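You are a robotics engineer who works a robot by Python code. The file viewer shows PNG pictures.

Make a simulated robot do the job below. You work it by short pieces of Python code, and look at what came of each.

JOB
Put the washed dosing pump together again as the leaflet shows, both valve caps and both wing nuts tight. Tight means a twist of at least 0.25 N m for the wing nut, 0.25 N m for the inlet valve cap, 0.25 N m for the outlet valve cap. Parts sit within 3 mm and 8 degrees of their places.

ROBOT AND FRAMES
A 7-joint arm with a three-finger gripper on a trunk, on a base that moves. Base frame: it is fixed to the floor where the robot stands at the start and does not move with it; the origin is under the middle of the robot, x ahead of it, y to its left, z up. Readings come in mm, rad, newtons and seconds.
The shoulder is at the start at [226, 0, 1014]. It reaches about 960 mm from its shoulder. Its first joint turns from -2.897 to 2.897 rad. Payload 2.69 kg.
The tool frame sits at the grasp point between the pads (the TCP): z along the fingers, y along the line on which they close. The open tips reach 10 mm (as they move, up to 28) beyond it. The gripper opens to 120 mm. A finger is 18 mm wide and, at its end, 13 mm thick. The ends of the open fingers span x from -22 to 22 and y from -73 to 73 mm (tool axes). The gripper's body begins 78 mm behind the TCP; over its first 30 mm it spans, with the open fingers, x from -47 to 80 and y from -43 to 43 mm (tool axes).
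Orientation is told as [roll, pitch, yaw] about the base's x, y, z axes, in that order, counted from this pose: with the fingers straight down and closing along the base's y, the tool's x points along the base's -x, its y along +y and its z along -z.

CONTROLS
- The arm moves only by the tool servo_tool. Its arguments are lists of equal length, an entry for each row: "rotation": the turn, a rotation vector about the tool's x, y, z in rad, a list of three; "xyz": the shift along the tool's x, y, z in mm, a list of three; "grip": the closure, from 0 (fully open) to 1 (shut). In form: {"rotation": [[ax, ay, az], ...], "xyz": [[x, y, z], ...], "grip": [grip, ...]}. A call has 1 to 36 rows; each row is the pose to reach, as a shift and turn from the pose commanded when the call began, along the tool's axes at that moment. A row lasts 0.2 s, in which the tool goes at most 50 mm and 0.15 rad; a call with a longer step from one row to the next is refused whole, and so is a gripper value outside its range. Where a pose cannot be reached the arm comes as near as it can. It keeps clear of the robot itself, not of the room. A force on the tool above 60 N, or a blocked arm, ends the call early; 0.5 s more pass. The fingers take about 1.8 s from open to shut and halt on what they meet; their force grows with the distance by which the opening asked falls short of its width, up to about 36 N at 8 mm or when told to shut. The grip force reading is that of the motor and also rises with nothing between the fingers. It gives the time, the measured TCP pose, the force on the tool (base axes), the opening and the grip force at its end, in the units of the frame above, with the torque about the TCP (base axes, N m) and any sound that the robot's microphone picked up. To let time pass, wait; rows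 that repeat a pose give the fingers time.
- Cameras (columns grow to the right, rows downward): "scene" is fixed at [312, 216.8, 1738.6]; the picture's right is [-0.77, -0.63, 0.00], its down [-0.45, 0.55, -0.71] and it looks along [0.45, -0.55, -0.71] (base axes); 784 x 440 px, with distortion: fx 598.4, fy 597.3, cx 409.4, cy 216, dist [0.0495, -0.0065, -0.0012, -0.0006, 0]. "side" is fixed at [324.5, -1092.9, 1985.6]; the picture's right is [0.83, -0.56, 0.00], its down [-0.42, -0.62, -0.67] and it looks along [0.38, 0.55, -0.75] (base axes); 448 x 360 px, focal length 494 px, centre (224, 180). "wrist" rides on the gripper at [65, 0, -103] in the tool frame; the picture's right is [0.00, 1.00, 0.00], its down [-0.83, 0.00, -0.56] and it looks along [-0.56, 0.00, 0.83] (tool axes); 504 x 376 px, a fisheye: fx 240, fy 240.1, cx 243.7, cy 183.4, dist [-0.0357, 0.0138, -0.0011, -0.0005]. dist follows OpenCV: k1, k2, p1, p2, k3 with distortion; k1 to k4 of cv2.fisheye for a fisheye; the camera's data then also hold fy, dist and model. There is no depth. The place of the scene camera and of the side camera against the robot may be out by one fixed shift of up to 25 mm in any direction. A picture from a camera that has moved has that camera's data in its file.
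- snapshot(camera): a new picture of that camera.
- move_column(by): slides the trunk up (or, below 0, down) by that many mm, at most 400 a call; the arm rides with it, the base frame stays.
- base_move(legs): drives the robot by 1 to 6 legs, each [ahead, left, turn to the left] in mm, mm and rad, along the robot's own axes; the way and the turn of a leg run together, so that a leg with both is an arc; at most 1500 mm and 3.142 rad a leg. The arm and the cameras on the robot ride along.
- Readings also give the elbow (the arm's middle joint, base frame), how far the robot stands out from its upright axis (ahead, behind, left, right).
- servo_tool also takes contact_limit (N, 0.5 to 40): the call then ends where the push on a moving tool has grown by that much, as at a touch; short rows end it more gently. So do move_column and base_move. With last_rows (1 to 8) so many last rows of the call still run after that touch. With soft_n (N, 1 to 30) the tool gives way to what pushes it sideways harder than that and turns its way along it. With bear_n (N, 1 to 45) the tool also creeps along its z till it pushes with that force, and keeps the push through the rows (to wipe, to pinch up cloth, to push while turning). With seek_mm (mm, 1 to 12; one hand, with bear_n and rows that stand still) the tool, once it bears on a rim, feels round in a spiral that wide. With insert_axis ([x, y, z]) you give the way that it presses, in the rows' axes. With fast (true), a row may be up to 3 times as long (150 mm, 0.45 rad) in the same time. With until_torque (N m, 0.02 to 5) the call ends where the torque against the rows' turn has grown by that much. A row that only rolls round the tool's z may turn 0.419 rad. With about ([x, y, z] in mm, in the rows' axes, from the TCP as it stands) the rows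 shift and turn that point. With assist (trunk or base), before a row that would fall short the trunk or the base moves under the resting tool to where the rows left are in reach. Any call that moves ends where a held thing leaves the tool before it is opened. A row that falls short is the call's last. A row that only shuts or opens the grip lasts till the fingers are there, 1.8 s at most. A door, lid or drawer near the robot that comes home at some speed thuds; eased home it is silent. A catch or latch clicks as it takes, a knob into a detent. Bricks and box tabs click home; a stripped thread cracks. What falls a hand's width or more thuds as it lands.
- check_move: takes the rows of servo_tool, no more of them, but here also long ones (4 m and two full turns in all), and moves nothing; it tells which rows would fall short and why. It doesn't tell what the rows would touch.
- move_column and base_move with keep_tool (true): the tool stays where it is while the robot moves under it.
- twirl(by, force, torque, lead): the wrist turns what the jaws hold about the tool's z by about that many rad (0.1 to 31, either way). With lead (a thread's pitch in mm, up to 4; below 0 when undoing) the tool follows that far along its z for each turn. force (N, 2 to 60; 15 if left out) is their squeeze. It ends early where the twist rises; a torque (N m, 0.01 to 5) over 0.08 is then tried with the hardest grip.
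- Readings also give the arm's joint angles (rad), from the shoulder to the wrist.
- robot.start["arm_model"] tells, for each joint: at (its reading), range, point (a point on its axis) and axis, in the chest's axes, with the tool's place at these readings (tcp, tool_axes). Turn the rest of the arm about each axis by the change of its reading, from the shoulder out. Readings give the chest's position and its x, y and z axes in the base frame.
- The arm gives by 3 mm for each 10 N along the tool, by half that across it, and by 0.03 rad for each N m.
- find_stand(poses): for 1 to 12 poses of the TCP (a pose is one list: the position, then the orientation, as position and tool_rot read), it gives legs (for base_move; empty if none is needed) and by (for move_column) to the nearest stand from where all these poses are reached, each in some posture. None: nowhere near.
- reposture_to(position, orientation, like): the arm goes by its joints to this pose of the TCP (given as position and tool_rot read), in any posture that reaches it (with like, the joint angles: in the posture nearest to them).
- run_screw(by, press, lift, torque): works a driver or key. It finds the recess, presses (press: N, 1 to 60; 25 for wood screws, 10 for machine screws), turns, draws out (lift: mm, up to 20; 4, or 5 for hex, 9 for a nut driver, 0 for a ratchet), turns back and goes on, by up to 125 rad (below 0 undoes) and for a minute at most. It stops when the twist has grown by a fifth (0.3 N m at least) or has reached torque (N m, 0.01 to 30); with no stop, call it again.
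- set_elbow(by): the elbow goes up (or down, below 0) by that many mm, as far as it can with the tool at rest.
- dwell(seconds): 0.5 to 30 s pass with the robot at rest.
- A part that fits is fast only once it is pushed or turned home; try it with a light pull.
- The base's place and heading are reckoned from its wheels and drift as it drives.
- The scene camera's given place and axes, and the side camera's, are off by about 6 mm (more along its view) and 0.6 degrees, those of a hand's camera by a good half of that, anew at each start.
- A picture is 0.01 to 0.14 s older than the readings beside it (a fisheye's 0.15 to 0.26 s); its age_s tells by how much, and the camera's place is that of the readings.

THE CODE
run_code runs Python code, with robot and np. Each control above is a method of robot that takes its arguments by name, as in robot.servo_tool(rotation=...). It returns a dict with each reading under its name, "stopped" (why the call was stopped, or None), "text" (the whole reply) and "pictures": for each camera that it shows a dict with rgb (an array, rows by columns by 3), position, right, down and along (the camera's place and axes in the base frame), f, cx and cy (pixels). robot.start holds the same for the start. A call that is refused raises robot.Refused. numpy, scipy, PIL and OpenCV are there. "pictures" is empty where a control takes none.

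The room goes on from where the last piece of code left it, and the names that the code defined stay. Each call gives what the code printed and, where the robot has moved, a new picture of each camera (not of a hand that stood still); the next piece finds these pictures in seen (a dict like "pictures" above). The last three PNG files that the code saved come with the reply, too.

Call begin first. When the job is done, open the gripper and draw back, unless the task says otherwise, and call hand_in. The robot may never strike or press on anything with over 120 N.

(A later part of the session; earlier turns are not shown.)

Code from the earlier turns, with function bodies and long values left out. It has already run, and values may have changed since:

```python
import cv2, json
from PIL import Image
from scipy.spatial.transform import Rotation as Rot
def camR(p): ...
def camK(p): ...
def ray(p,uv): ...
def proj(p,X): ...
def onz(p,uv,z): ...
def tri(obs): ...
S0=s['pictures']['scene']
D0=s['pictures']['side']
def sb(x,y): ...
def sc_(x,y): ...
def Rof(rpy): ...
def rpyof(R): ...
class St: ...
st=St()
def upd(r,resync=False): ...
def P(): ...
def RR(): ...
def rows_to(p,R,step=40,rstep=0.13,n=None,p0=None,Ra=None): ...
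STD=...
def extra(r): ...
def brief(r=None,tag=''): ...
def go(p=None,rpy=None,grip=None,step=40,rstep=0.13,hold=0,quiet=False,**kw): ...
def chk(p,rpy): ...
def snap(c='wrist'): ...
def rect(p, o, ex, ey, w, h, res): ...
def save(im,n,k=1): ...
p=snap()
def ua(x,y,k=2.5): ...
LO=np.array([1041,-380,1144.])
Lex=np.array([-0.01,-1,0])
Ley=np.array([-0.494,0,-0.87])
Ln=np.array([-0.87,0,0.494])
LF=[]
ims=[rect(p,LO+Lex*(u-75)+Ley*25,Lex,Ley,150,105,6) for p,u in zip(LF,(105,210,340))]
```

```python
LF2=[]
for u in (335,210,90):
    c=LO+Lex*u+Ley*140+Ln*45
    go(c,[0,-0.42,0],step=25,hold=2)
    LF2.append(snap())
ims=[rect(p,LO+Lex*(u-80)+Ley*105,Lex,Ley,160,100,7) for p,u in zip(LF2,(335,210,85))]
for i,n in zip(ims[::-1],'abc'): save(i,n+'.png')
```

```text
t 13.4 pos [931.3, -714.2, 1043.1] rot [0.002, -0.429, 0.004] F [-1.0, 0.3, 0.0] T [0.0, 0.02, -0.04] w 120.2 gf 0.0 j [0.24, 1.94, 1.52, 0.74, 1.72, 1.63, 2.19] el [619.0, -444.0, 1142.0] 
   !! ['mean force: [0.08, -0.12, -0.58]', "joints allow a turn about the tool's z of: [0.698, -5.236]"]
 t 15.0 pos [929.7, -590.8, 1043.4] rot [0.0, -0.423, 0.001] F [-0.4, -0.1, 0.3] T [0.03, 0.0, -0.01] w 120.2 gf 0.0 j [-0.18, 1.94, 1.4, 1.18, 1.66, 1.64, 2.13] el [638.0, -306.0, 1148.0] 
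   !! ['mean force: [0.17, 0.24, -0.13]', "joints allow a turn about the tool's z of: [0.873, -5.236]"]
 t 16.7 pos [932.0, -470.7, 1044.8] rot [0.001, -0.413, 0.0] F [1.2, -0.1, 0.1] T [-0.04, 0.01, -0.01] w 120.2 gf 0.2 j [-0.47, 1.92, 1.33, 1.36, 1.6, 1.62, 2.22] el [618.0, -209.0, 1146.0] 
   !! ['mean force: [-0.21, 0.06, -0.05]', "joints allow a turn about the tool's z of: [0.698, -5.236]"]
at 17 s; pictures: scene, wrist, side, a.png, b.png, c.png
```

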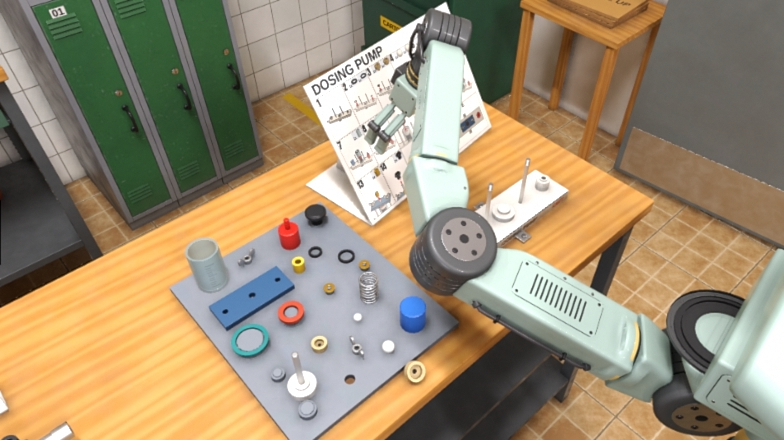

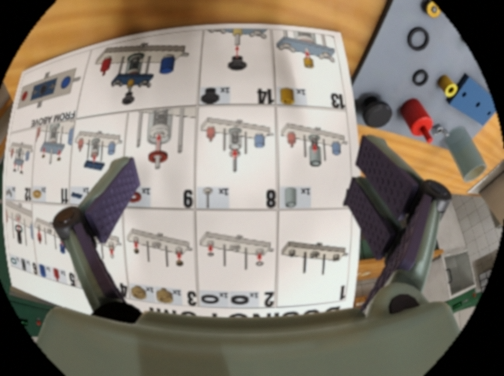

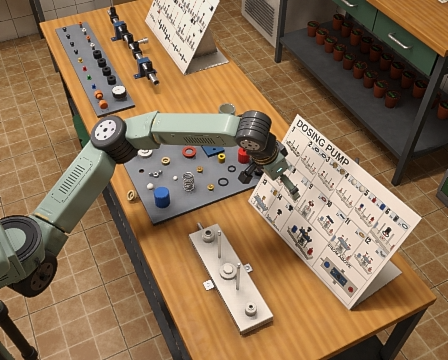

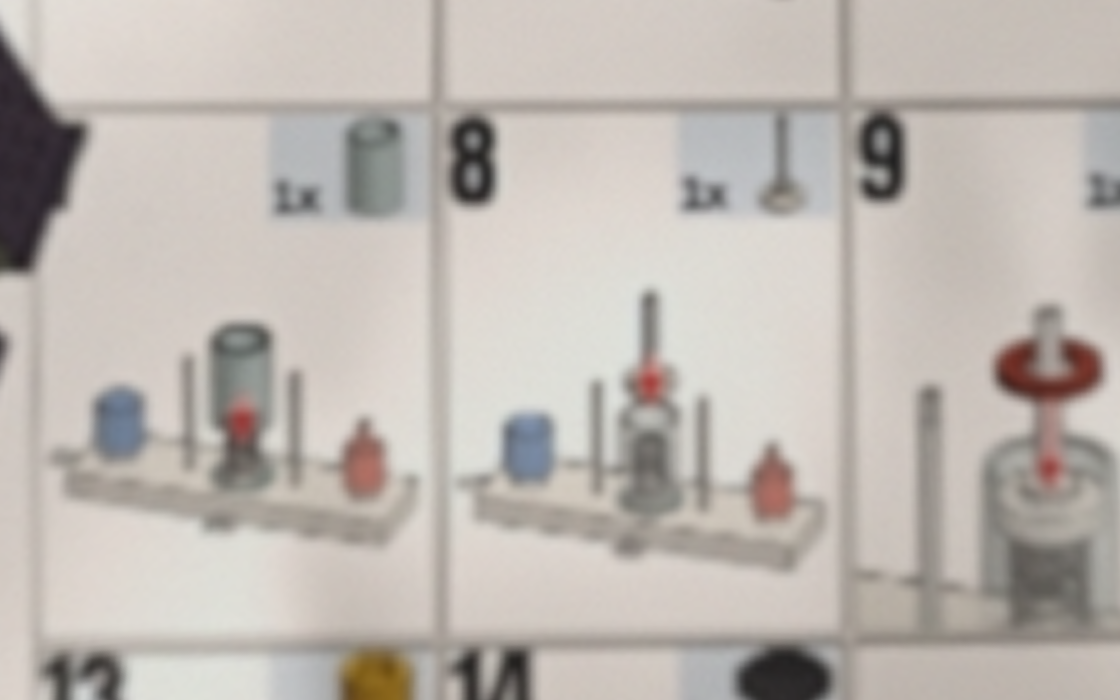

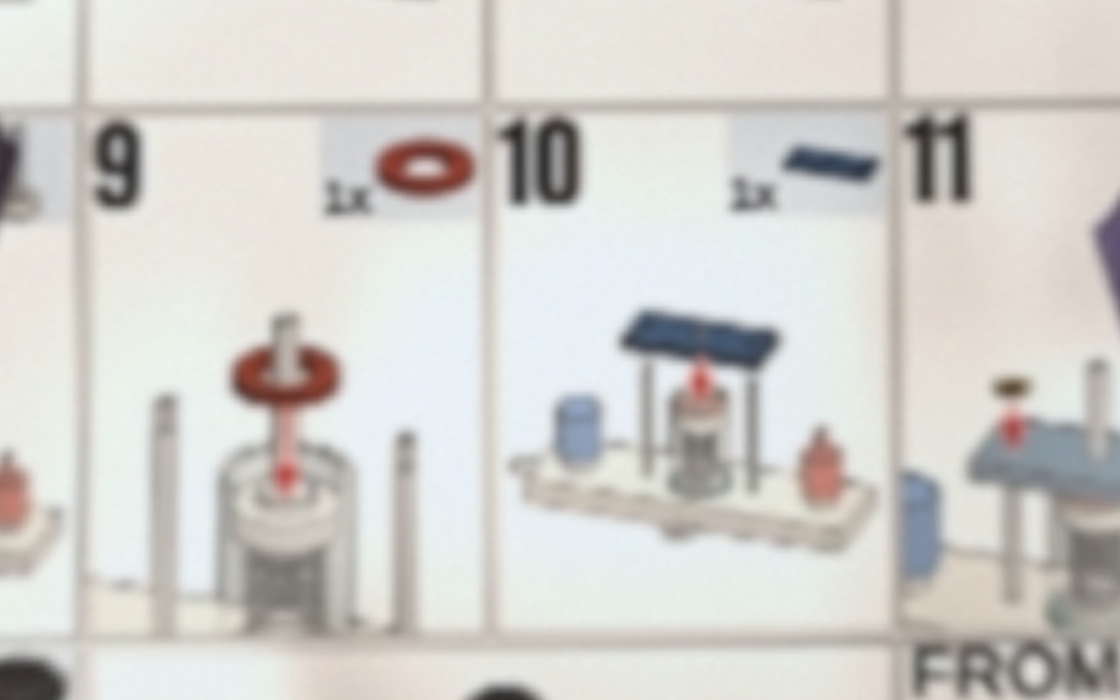

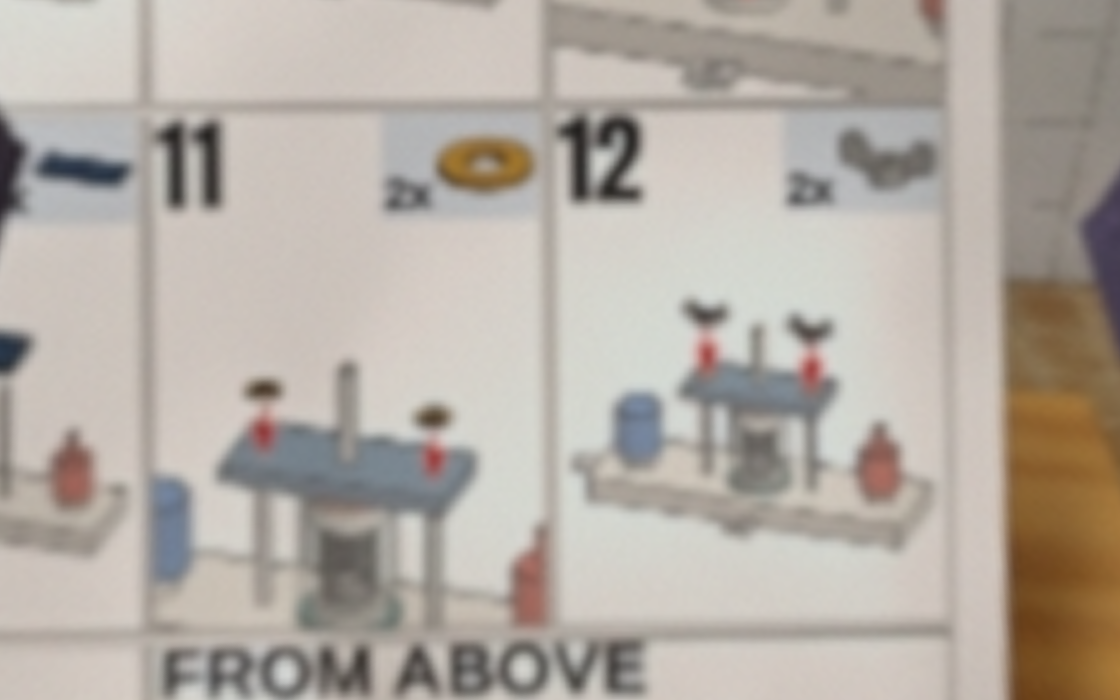

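```python
LF3=[]
for u in (85,210,335):
    c=LO+Lex*u+Ley*205+Ln*48
    go(c,[0,-0.3,0],step=25,hold=2)
    LF3.append(snap())
ims=[rect(p,LO+Lex*(u-80)+Ley*190,Lex,Ley,160,100,7) for p,u in zip(LF3,(85,215,345))]
for i,n in zip(ims,'abc'): save(i,n+'.png')
```

```text
t 17.7 pos [896.6, -465.4, 988.9] rot [-0.006, -0.302, -0.001] F [0.9, -0.2, 0.0] T [-0.01, 0.03, 0.02] w 120.2 gf 0.0 j [-0.53, 1.84, 1.33, 1.5, 1.57, 1.65, 2.15] el [622.0, -183.0, 1116.0] 
   !! ['mean force: [-0.27, 0.17, -0.2]', "joints allow a turn about the tool's z of: [0.698, -5.236]"]
 t 19.3 pos [895.2, -590.9, 988.0] rot [0.008, -0.303, -0.003] F [1.1, 0.3, 0.5] T [0.01, -0.02, -0.03] w 120.2 gf 0.0 j [-0.22, 1.87, 1.42, 1.3, 1.59, 1.66, 2.05] el [647.0, -292.0, 1126.0] 
   !! ['mean force: [0.48, -0.16, -0.05]', "joints allow a turn about the tool's z of: [0.873, -5.061]"]
 t 20.8 pos [894.9, -711.3, 990.8] rot [-0.004, -0.296, -0.001] F [0.7, 0.1, 0.2] T [0.02, -0.01, 0.0] w 120.2 gf 0.0 j [0.15, 1.88, 1.5, 0.92, 1.62, 1.66, 2.08] el [638.0, -415.0, 1125.0] 
   !! ['mean force: [0.2, -0.24, 0.09]', "joints allow a turn about the tool's z of: [0.873, -5.061]"]
at 21 s; pictures: scene, wrist, side, a.png, b.png, c.png
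```

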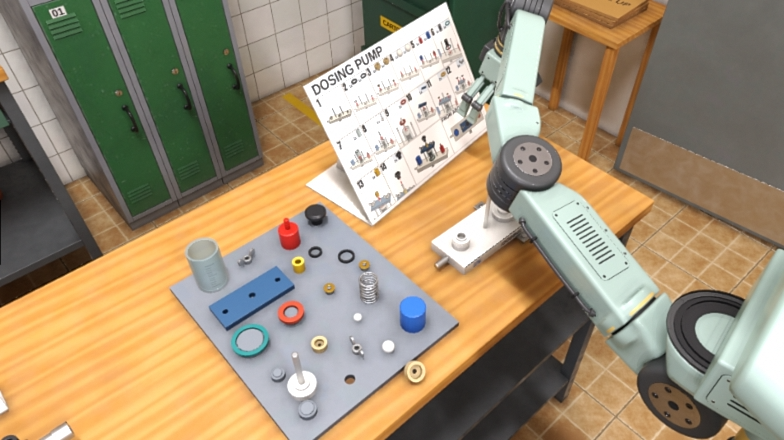

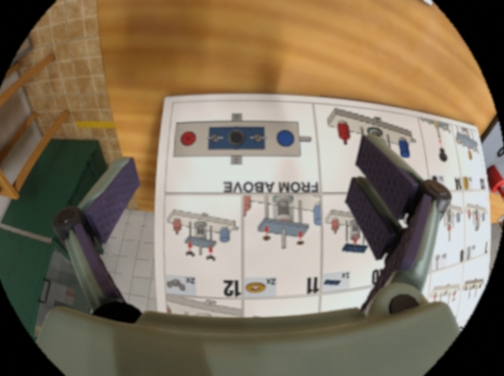

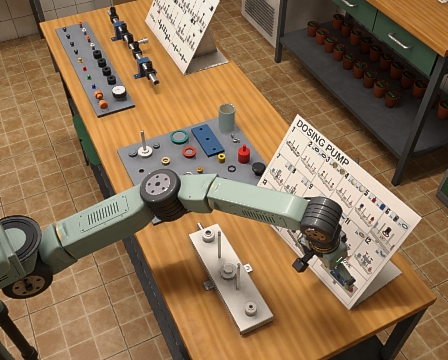

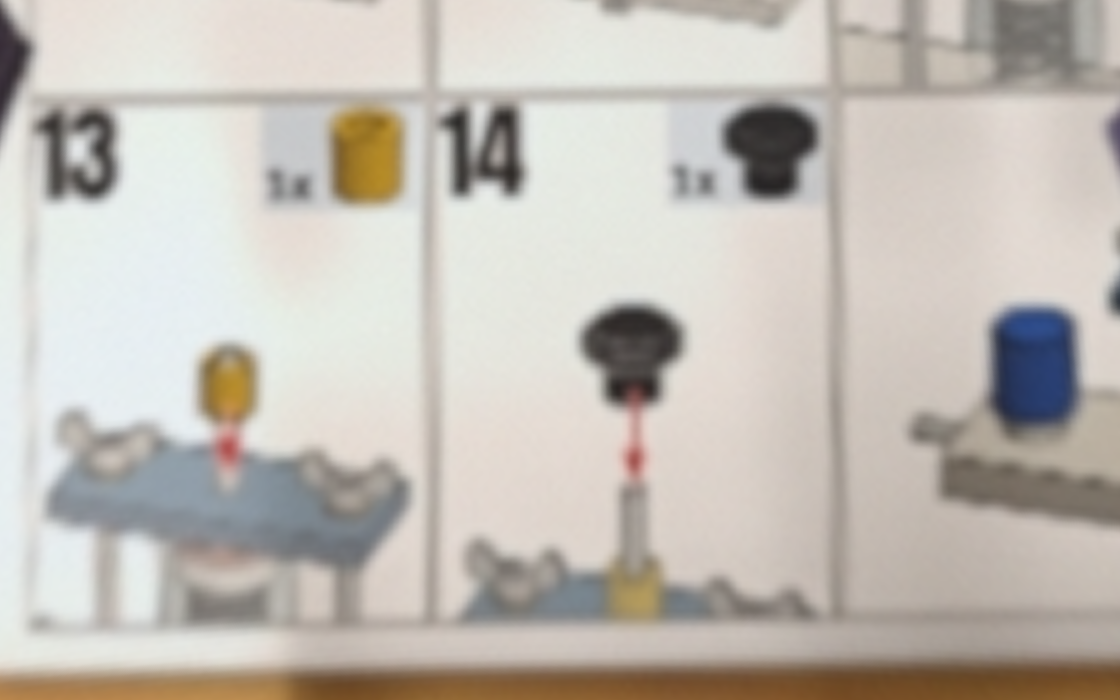

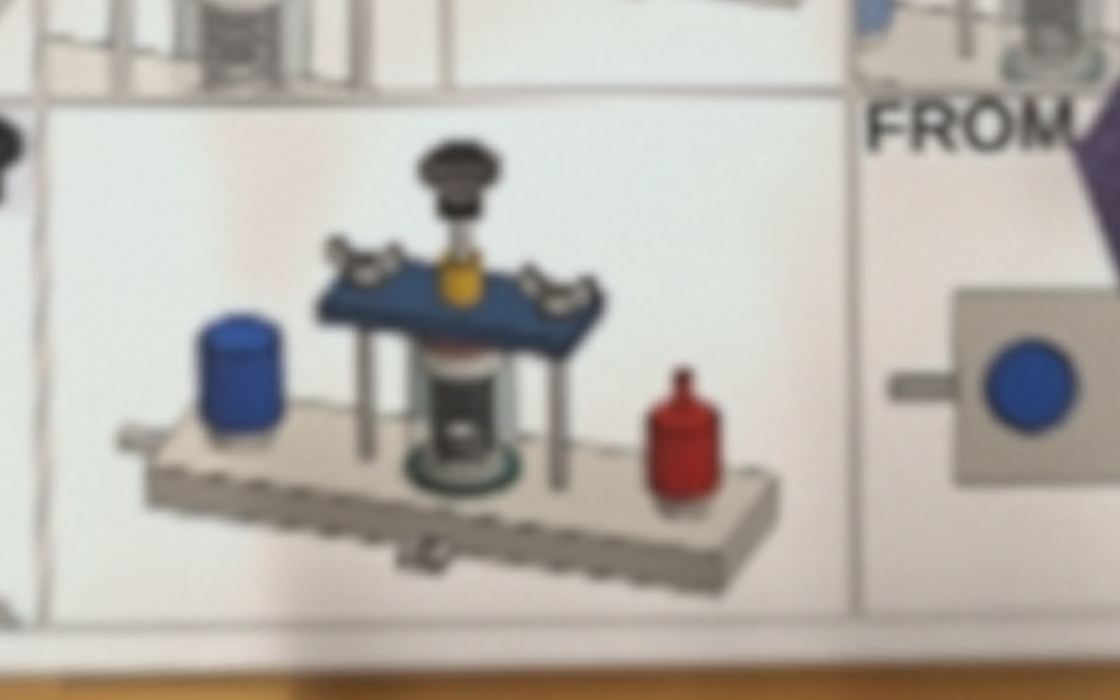

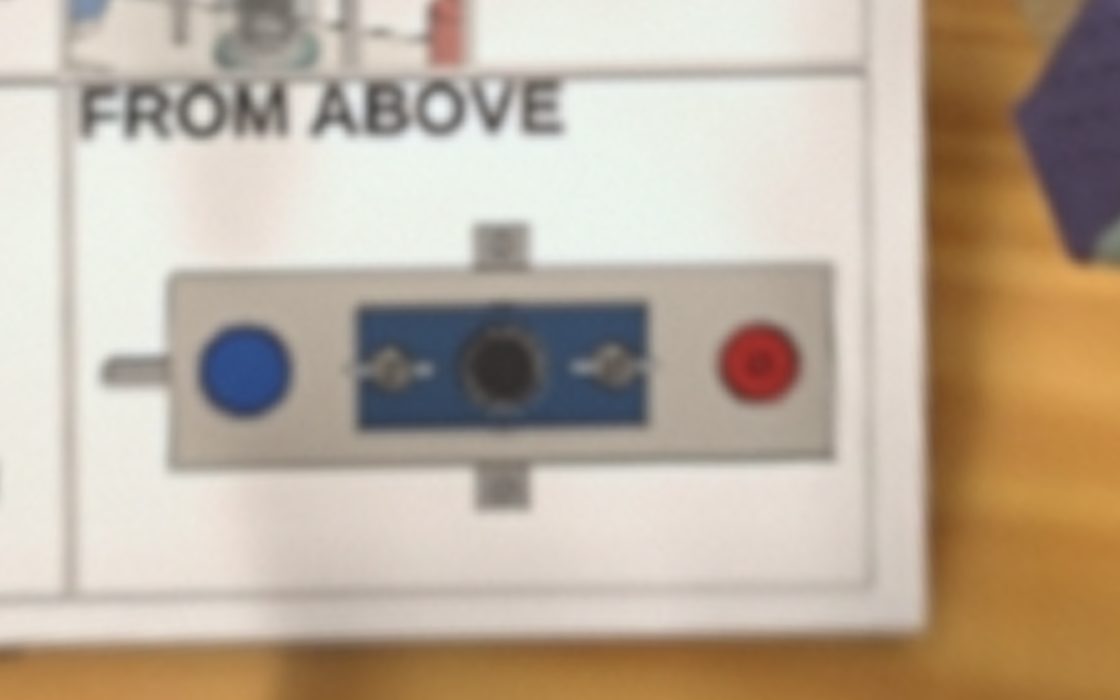

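```python
go([850,-690,1080],[0,-0.2,0],quiet=True)
PV=[]
for pp,rpy in [([720,-670,1060],[0,0,0]),([640,-620,1060],[0,0,0]),([720,-550,1060],[0,0.15,0]),([640,-470,1060],[0,0,-0.5]),([740,-430,1060],[0,0,0])]:
    go(pp,rpy,step=30,hold=2); PV.append(snap())
save(np.vstack([np.hstack([PV[0]['rgb'],PV[1]['rgb']]),np.hstack([PV[2]['rgb'],PV[3]['rgb']])]),'a.png',1.6)
```

```text
t 23.5 pos [721.5, -670.2, 1062.0] rot [0.007, -0.002, 0.007] F [0.6, -0.9, -1.0] T [0.02, -0.04, 0.01] w 120.2 gf 0.1 j [-0.04, 1.94, 1.25, 1.34, 1.26, 1.96, 1.71] el [638.0, -350.0, 1152.0] 
   !! ['mean force: [-0.69, 0.14, 0.02]', "joints allow a turn about the tool's z of: [1.222, -4.712]"]
 t 24.8 pos [637.8, -621.0, 1056.5] rot [0.002, 0.001, -0.001] F [0.7, 0.3, 0.1] T [0.03, -0.01, -0.02] w 120.2 gf 0.1 j [-0.22, 1.92, 1.12, 1.72, 1.13, 1.93, 1.48] el [636.0, -286.0, 1154.0] 
   !! ['mean force: [-0.96, 0.24, -0.06]', "joints allow a turn about the tool's z of: [1.571, -4.538]"]
 t 26.0 pos [722.2, -548.2, 1059.5] rot [-0.008, 0.156, 0.0] F [1.3, -0.1, -0.2] T [-0.02, 0.01, 0.03] w 120.2 gf 0.1 j [-0.37, 1.93, 1.2, 1.5, 1.05, 1.98, 1.81] el [629.0, -242.0, 1150.0] 
   !! ['mean force: [0.7, 0.71, -0.07]', "joints allow a turn about the tool's z of: [1.222, -4.887]"]
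 t 27.6 pos [638.0, -472.6, 1058.2] rot [0.012, -0.002, -0.501] F [0.0, 0.3, -0.4] T [0.01, -0.02, -0.02] w 120.2 gf 0.1 j [-0.7, 1.95, 1.01, 1.97, 0.99, 1.89, 2.17] el [573.0, -142.0, 1162.0] 
   !! ['mean force: [-0.41, 0.34, -0.31]', "joints allow a turn about the tool's z of: [0.873, -5.236]"]
 t 29.0 pos [738.0, -428.2, 1060.6] rot [-0.002, 0.003, -0.002] F [0.3, -0.6, 0.2] T [-0.04, -0.01, -0.01] w 120.2 gf 0.0 j [-0.74, 1.98, 1.17, 1.7, 1.08, 1.88, 2.02] el [564.0, -136.0, 1171.0] 
   !! ['mean force: [0.32, 0.63, -0.22]', "joints allow a turn about the tool's z of: [1.047, -5.061]"]
at 29 s; pictures: scene, wrist, side, a.png
```

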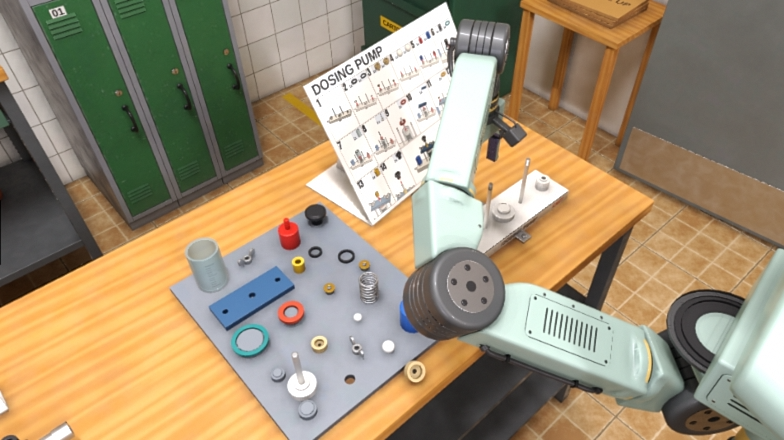

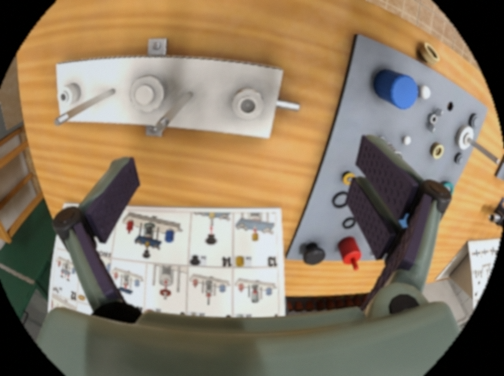

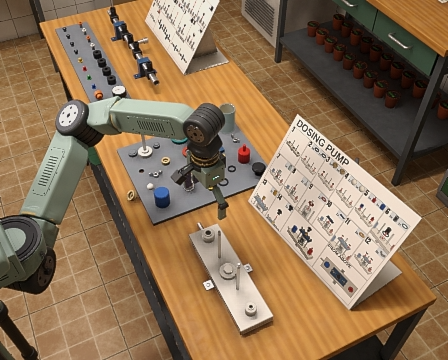

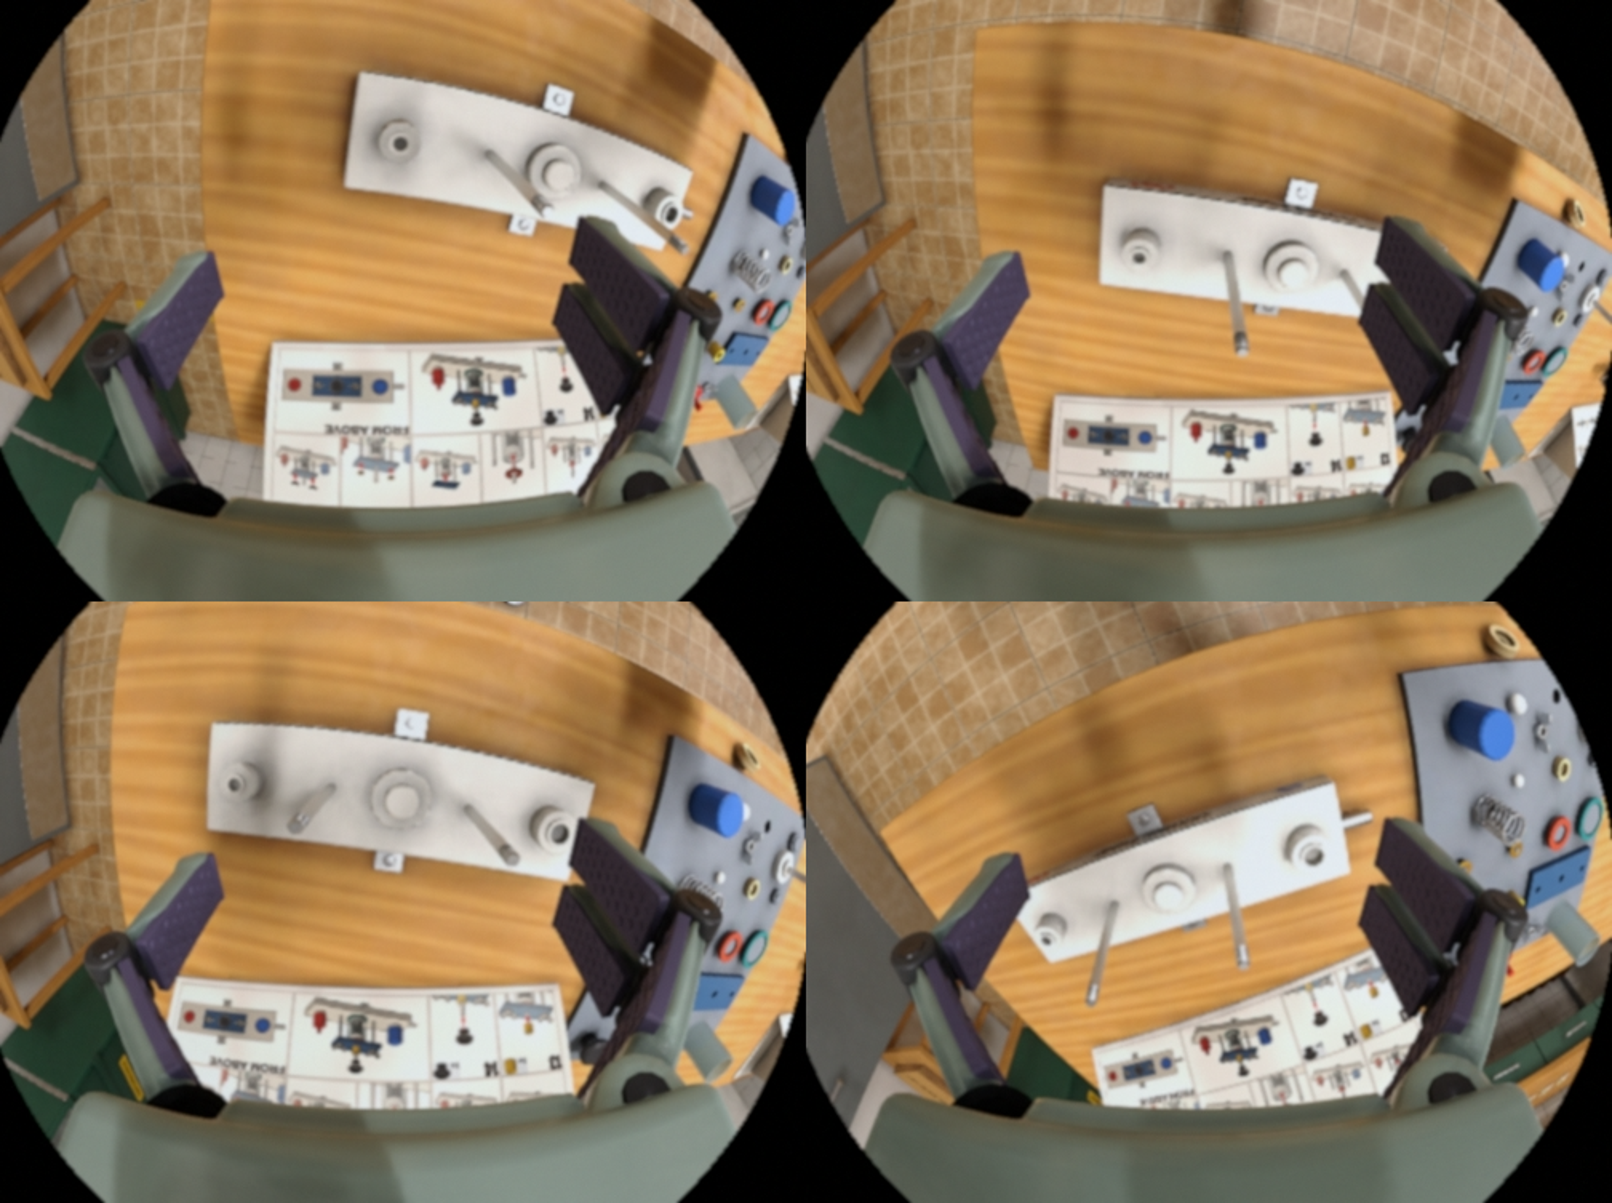

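```python
MV=[]
for pp,rpy in [([780,-300,1030],[0,0,0]),([740,-200,1010],[0,0,0]),([860,-200,1010],[0,-0.1,0]),([950,-230,1020],[0,-0.15,0]),([850,-150,1020],[0,0,0.8]),([800,-180,1020],[0,0,1.6]),([780,-200,1020],[0,0,2.4]),([760,-200,1020],[0,0,3.1])]:
    r=go(pp,rpy,step=30,hold=2); MV.append(snap())
    if 'out of reach' in r['text']: break
def grid(ims,nc):
    ims=list(ims)
    while len(ims)%nc: ims.append(np.zeros_like(ims[0]))
    return np.vstack([np.hstack(ims[i:i+nc]) for i in range(0,len(ims),nc)])
save(grid([p['rgb'] for p in MV[:4]],2),'a.png',1.6)
if len(MV)>4: save(grid([p['rgb'] for p in MV[4:]],2),'b.png',1.6)
```

```text
t 30.6 pos [780.5, -302.6, 1030.0] rot [-0.003, 0.003, -0.004] F [-0.5, -0.8, -0.2] T [0.02, 0.01, 0.0] w 120.2 gf 0.0 j [-0.96, 1.92, 1.23, 1.66, 1.17, 1.86, 2.33] el [525.0, -75.0, 1149.0] 
   !! ['mean force: [0.18, 0.25, -0.16]', "joints allow a turn about the tool's z of: [0.698, -5.411]"]
 t 31.8 pos [738.5, -198.9, 1008.8] rot [-0.008, -0.004, 0.003] F [-0.4, 0.9, -0.5] T [0.01, -0.02, -0.05] w 120.2 gf 0.1 j [-1.25, 1.89, 1.22, 1.78, 1.17, 1.82, 2.5] el [445.0, -17.0, 1140.0] 
   !! ['mean force: [0.43, 0.63, -0.53]', "joints allow a turn about the tool's z of: [0.524, -1.047]"]
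 t 33.4 pos [858.7, -198.4, 1008.4] rot [0.009, -0.098, 0.001] F [-0.5, 0.0, -0.9] T [-0.02, -0.02, 0.03] w 120.2 gf 0.1 j [-0.99, 1.89, 1.34, 1.42, 1.33, 1.76, 2.65] el [518.0, -66.0, 1134.0] 
   !! ['mean force: [0.84, 0.09, -0.2]', "joints allow a turn about the tool's z of: [0.349, -5.76]"]
 t 34.7 pos [953.7, -231.8, 1023.0] rot [-0.004, -0.149, 0.003] F [-0.3, -0.3, 0.2] T [-0.01, -0.04, -0.02] w 120.2 gf 0.0 j [-0.69, 1.91, 1.41, 1.0, 1.41, 1.74, 2.79] el [589.0, -142.0, 1141.0] 
   !! ['mean force: [0.73, 0.13, 0.55]', "joints allow a turn about the tool's z of: [0.175, -5.76]"]
 t 36.7 pos [849.8, -150.6, 1019.9] rot [-0.001, -0.003, 0.799] F [0.8, -0.9, -0.1] T [-0.01, 0.0, 0.03] w 120.2 gf 0.0 j [-1.0, 1.93, 1.39, 1.27, 1.27, 1.84, 2.0] el [513.0, -66.0, 1151.0] 
   !! ['mean force: [-0.32, 0.28, -0.03]', "joints allow a turn about the tool's z of: [1.047, -5.061]"]
 t 38.6 pos [799.4, -178.5, 1019.8] rot [-0.002, -0.005, 1.603] F [0.7, 0.6, 0.3] T [0.01, 0.02, 0.01] w 120.2 gf 0.1 j [-1.14, 2.03, 1.4, 1.52, 1.12, 1.74, 1.08] el [472.0, -54.0, 1176.0] 
   !! ['mean force: [0.05, -0.62, 0.03]', "joints allow a turn about the tool's z of: [1.92, -4.014]"]
 t 40.7 pos [780.7, -198.6, 1020.0] rot [0.004, 0.003, 2.395] F [-0.7, -1.2, 0.8] T [0.0, 0.0, -0.02] w 120.2 gf 0.1 j [-1.17, 2.03, 1.36, 1.61, 1.09, 1.73, 0.22] el [461.0, -48.0, 1179.0] 
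   !! ['mean force: [0.01, -0.26, -0.22]', "joints allow a turn about the tool's z of: [2.793, -0.873]"]
 t 42.4 pos [760.6, -202.5, 1019.5] rot [-0.005, 0.002, 3.105] F [-0.4, 0.2, -0.2] T [0.02, 0.0, 0.01] w 120.2 gf 0.1 j [-1.23, 2.02, 1.32, 1.69, 1.09, 1.74, -0.53] el [444.0, -38.0, 1179.0] 
   !! ['mean force: [-0.17, 0.32, 0.34]', "joints allow a turn about the tool's z of: [3.491, -0.524]"]
at 42 s; pictures: scene, wrist, side, a.png, b.png
```

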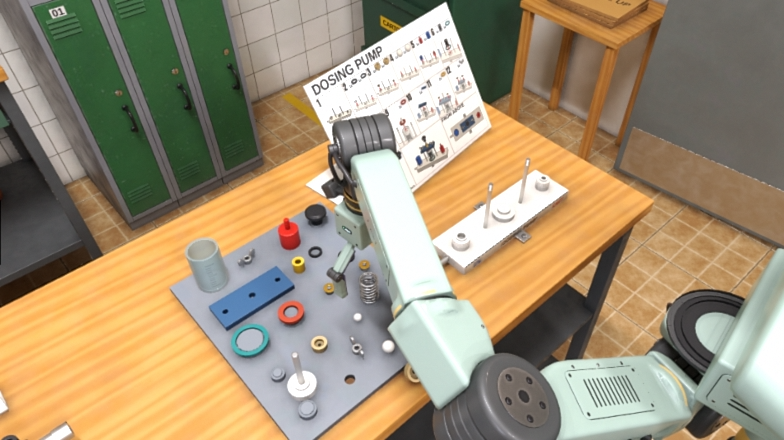

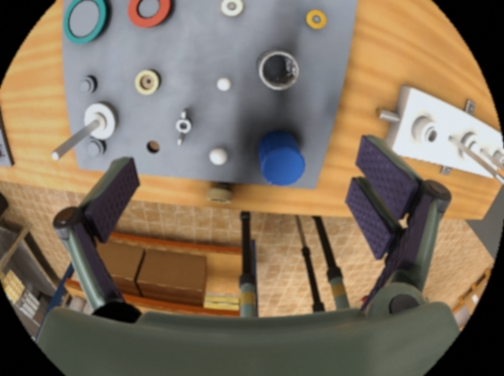

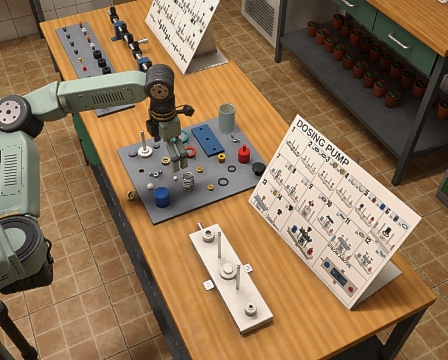

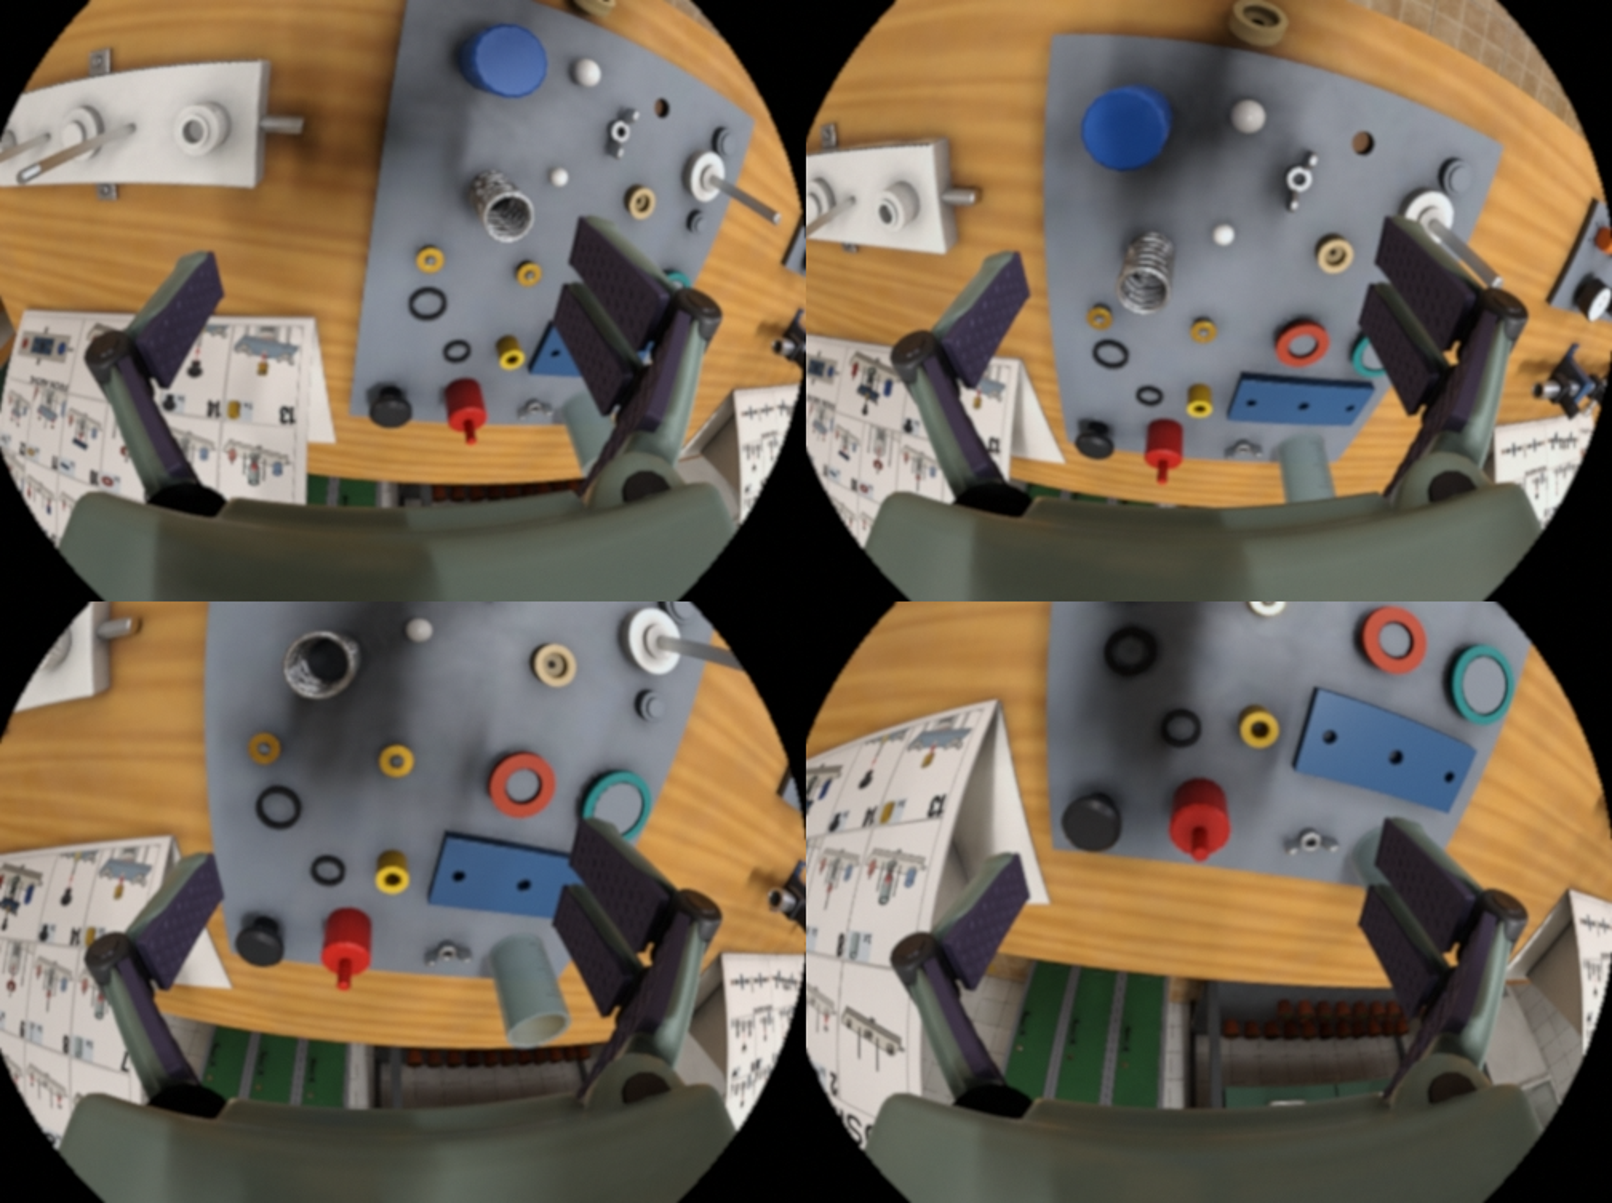

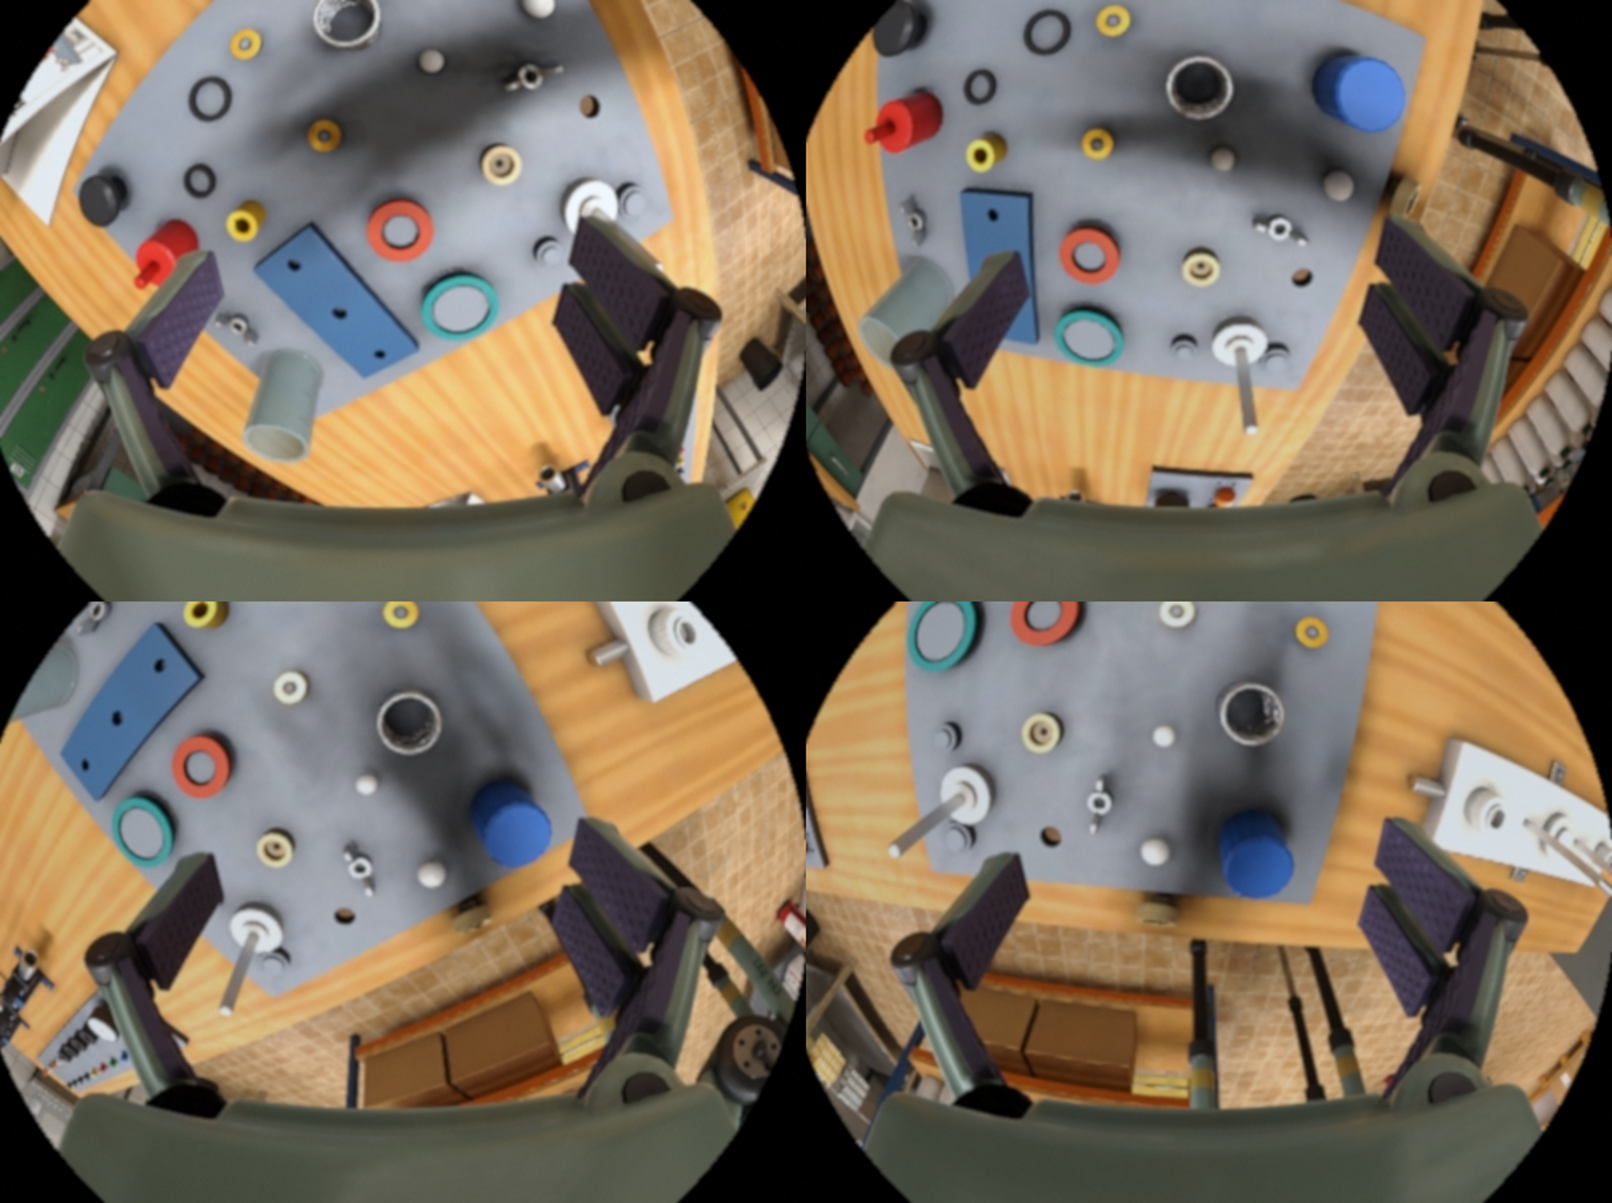

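```python
for p in MV[:2]+MV[-1:]:
    Rt=p['R']; print(Rt.T@(p['position']-p['tcp']), (camR(p)@Rt).round(4).tolist())
def top(p,c,z,size,res):
    # top view: image up = +x, left = +y
    return rect(p,[c[0]+size/2,c[1]+size/2,z],[0,-1,0],[-1,0,0],size,size,res)
ims=[top(MV[i],(850,-160),888,480,1.6) for i in (1,2,5,7)]
save(grid(ims,2),'a.png')
```

```text
[  65.91    0.83 -102.61] [[0.005, 1.0, 0.0004], [-0.8317, 0.0044, -0.5552], [-0.5552, 0.0024, 0.8317]]
[  64.19    0.27 -102.96] [[0.0045, 0.9999, -0.0001], [-0.8315, 0.0039, -0.5555], [-0.5556, 0.0026, 0.8314]]
[  63.31   -1.52 -102.27] [[0.0058, 1.0, -0.0026], [-0.8317, 0.0033, -0.5551], [-0.5551, 0.0053, 0.8318]]
at 42 s; pictures: a.png
```

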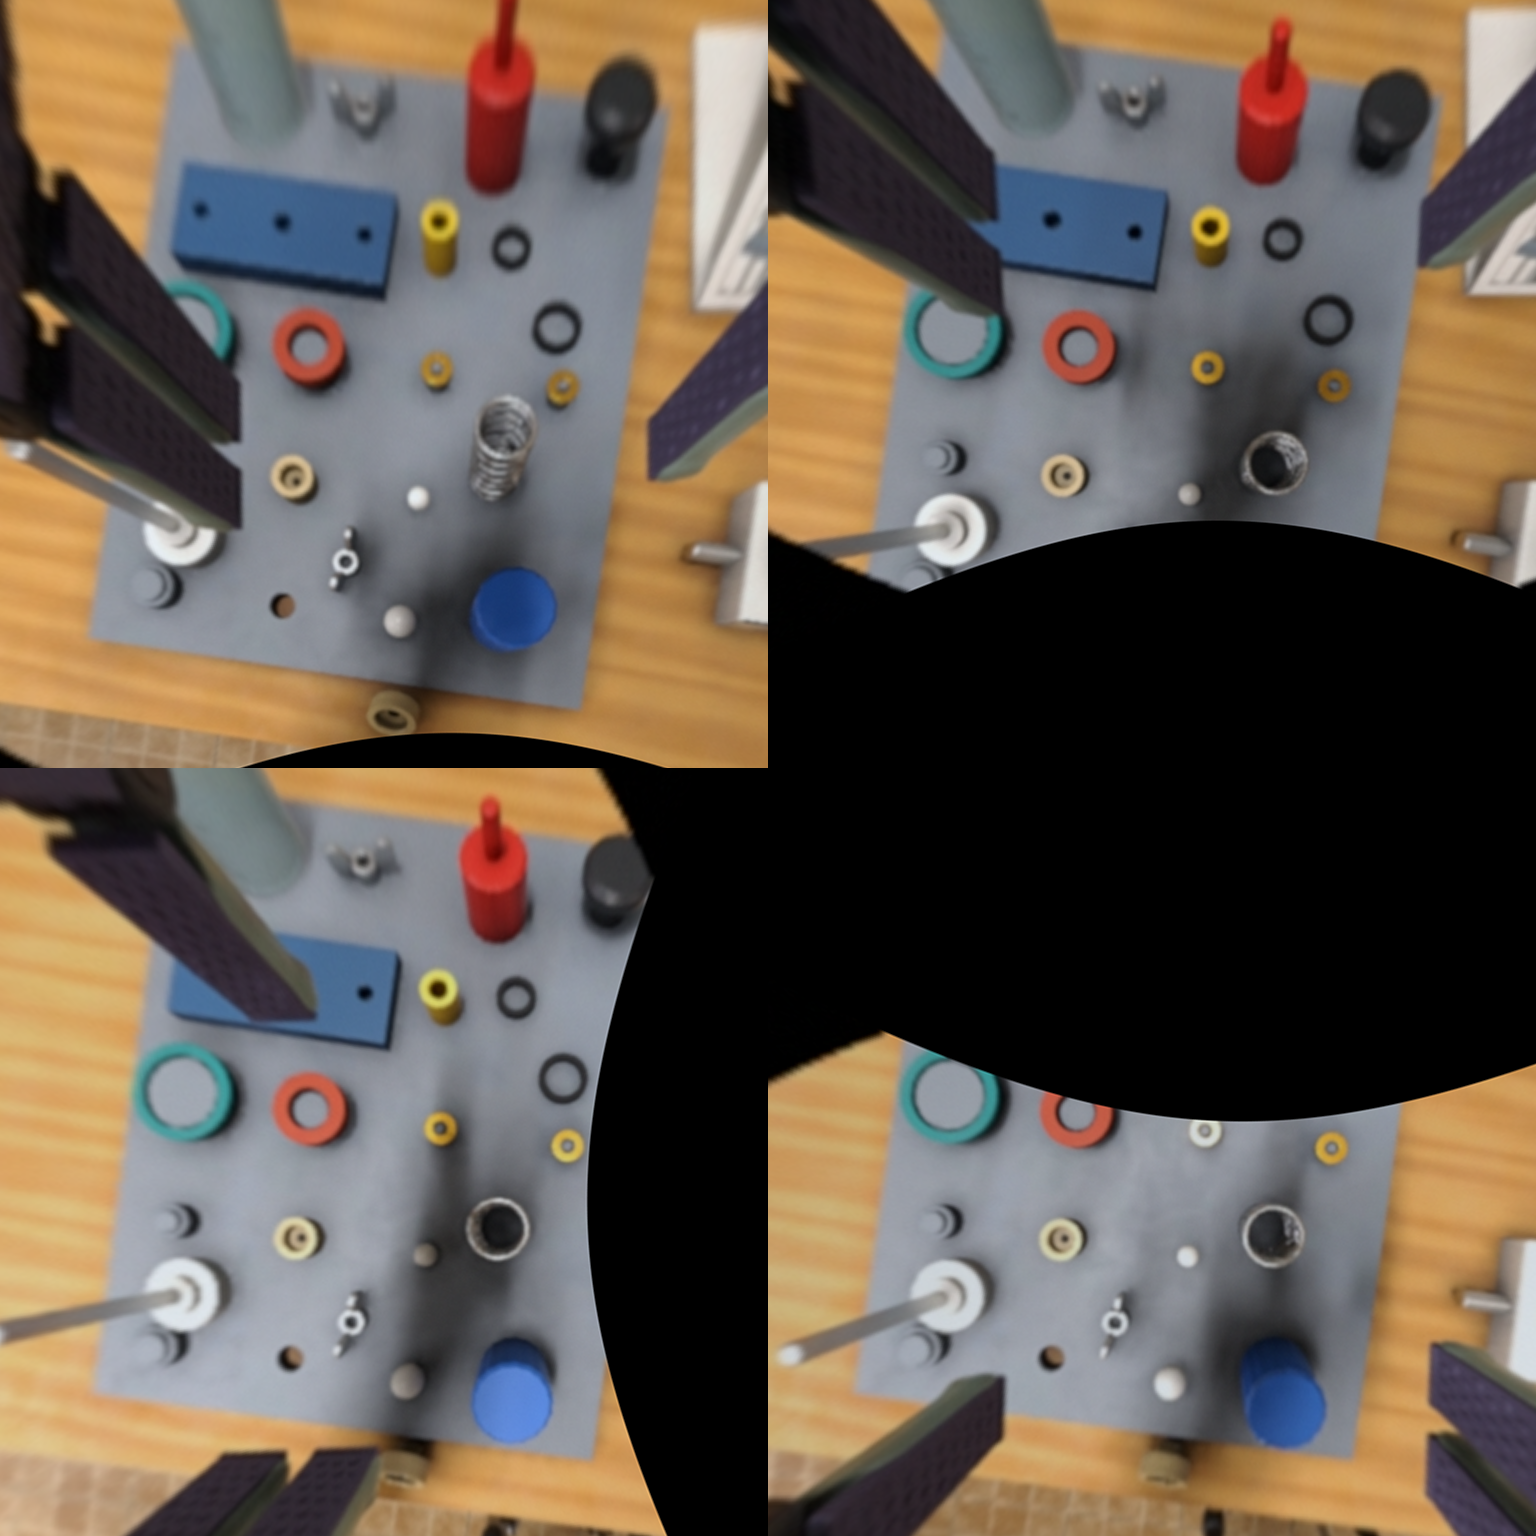

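```python
brief()
for i in range(3):
    r=robot.snapshot(camera='wrist'); print({k:v for k,v in r.items() if k!='pictures'}); print({k:v for k,v in r['pictures']['wrist'].items() if k!='rgb'})
    r=robot.dwell(seconds=0.5); print(r['time'],r['position'],r['tool_rot'],r['chest position'],r['robot x, y, heading'])
for p in LF+LF2+LF3+PV+MV:
    Rt=p['R']; print(Rt.T@(p['position']-p['tcp']), Rot.from_matrix(camR(p)@Rt@(camR(MV[0])@MV[0]['R']).T).as_rotvec()*1000)
```

```text
t 42.4 pos [760.6, -202.5, 1019.5] rot [-0.005, 0.002, 3.105] F [-0.4, 0.2, -0.2] T [0.02, 0.0, 0.01] w 120.2 gf 0.1 j [-1.23, 2.02, 1.32, 1.69, 1.09, 1.74, -0.53] el [444.0, -38.0, 1179.0] 
   !! ['mean force: [-0.17, 0.32, 0.34]', "joints allow a turn about the tool's z of: [3.491, -0.524]"]
{'stopped': None, 'text': 'taken', 'taken': ''}
{'position': array([ 823.7, -203.8, 1121.9]), 'right': array([-0.03, -1.  , -0.  ]), 'down': array([-0.83,  0.02,  0.55]), 'along': array([-0.55,  0.02, -0.83]), 'f': 240.0, 'cx': 243.7, 'cy': 183.4, 'fy': 240.1, 'dist': array([-0.04,  0.01, -0.  , -0.  ]), 'model': 'fisheye', 'age_s': 0.218}
42.9 [760.7, -202.6, 1019.6] [-0.003, 0.0, 3.103] [205.1, -330.7, 1013.9] [77.2, -330.7, -0.0]
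{'stopped': None, 'text': 'taken', 'taken': ''}
{'position': array([ 823.9, -204. , 1121.9]), 'right': array([-0.03, -1.  , -0.  ]), 'down': array([-0.83,  0.03,  0.55]), 'along': array([-0.55,  0.02, -0.83]), 'f': 240.0, 'cx': 243.7, 'cy': 183.4, 'fy': 240.1, 'dist': array([-0.04,  0.01, -0.  , -0.  ]), 'model': 'fisheye', 'age_s': 0.226}
43.4 [760.7, -202.6, 1019.5] [-0.003, 0.0, 3.103] [205.1, -330.7, 1013.9] [77.2, -330.7, -0.0]
{'stopped': None, 'text': 'taken', 'taken': ''}
{'position': array([ 823.9, -204. , 1121.9]), 'right': array([-0.03, -1.  , -0.  ]), 'down': array([-0.83,  0.03,  0.55]), 'along': array([-0.55,  0.02, -0.83]), 'f': 240.0, 'cx': 243.7, 'cy': 183.4, 'fy': 240.1, 'dist': array([-0.04,  0.01, -0.  , -0.  ]), 'model': 'fisheye', 'age_s': 0.234}
43.9 [760.7, -202.6, 1019.5] [-0.003, 0.0, 3.103] [205.1, -330.7, 1013.9] [77.2, -330.7, -0.0]
[  64.48    0.07 -104.57] [ 2.05 -0.03 -1.66]
[  66.45    0.71 -102.9 ] [-0.35  2.59  0.4 ]
[  65.36    0.58 -102.99] [ 2.66 -1.67  0.28]
[  65.22    0.21 -102.63] [1.49 0.2  1.19]
[  64.56    1.6  -103.85] [-1.03 -0.3  -0.89]
[  64.71   -1.3  -103.47] [ 0.08 -1.34 -1.51]
[  63.56   -0.   -101.92] [ 0.72 -1.62 -2.19]
[  66.36    1.04 -102.78] [ 0.6  -0.36  0.35]
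[  64.63   -0.3  -103.14] [ 3.24 -2.93  1.29]
[  66.      0.78 -101.83] [-0.94 -0.34 -0.31]
[  65.4    -0.16 -103.24] [ 0.78  1.67 -0.96]
[  64.68    0.27 -104.22] [1.54 0.63 0.07]
[  64.69    0.25 -103.83] [2.53 1.31 1.13]
[  64.11    0.56 -103.81] [ 2.73 -0.12  2.1 ]
[  65.91    0.83 -102.61] [-0. -0. -0.]
[  64.19    0.27 -102.96] [ 0.44 -0.18 -0.59]
[  64.31   -1.1  -103.2 ] [ 0.23  0.96 -1.09]
[  64.54    0.32 -103.53] [-0.62 -0.1  -0.15]
[  64.69   -0.7  -101.39] [ 0.4  -1.6   0.24]
[  64.98   -2.1  -103.82] [ 2.87  1.57 -1.53]
[  65.4     0.82 -103.7 ] [-0.62 -1.71  0.39]
[  63.31   -1.52 -102.27] [-0.1  -2.92 -1.04]
at 44 s; pictures: scene, wrist, side
```

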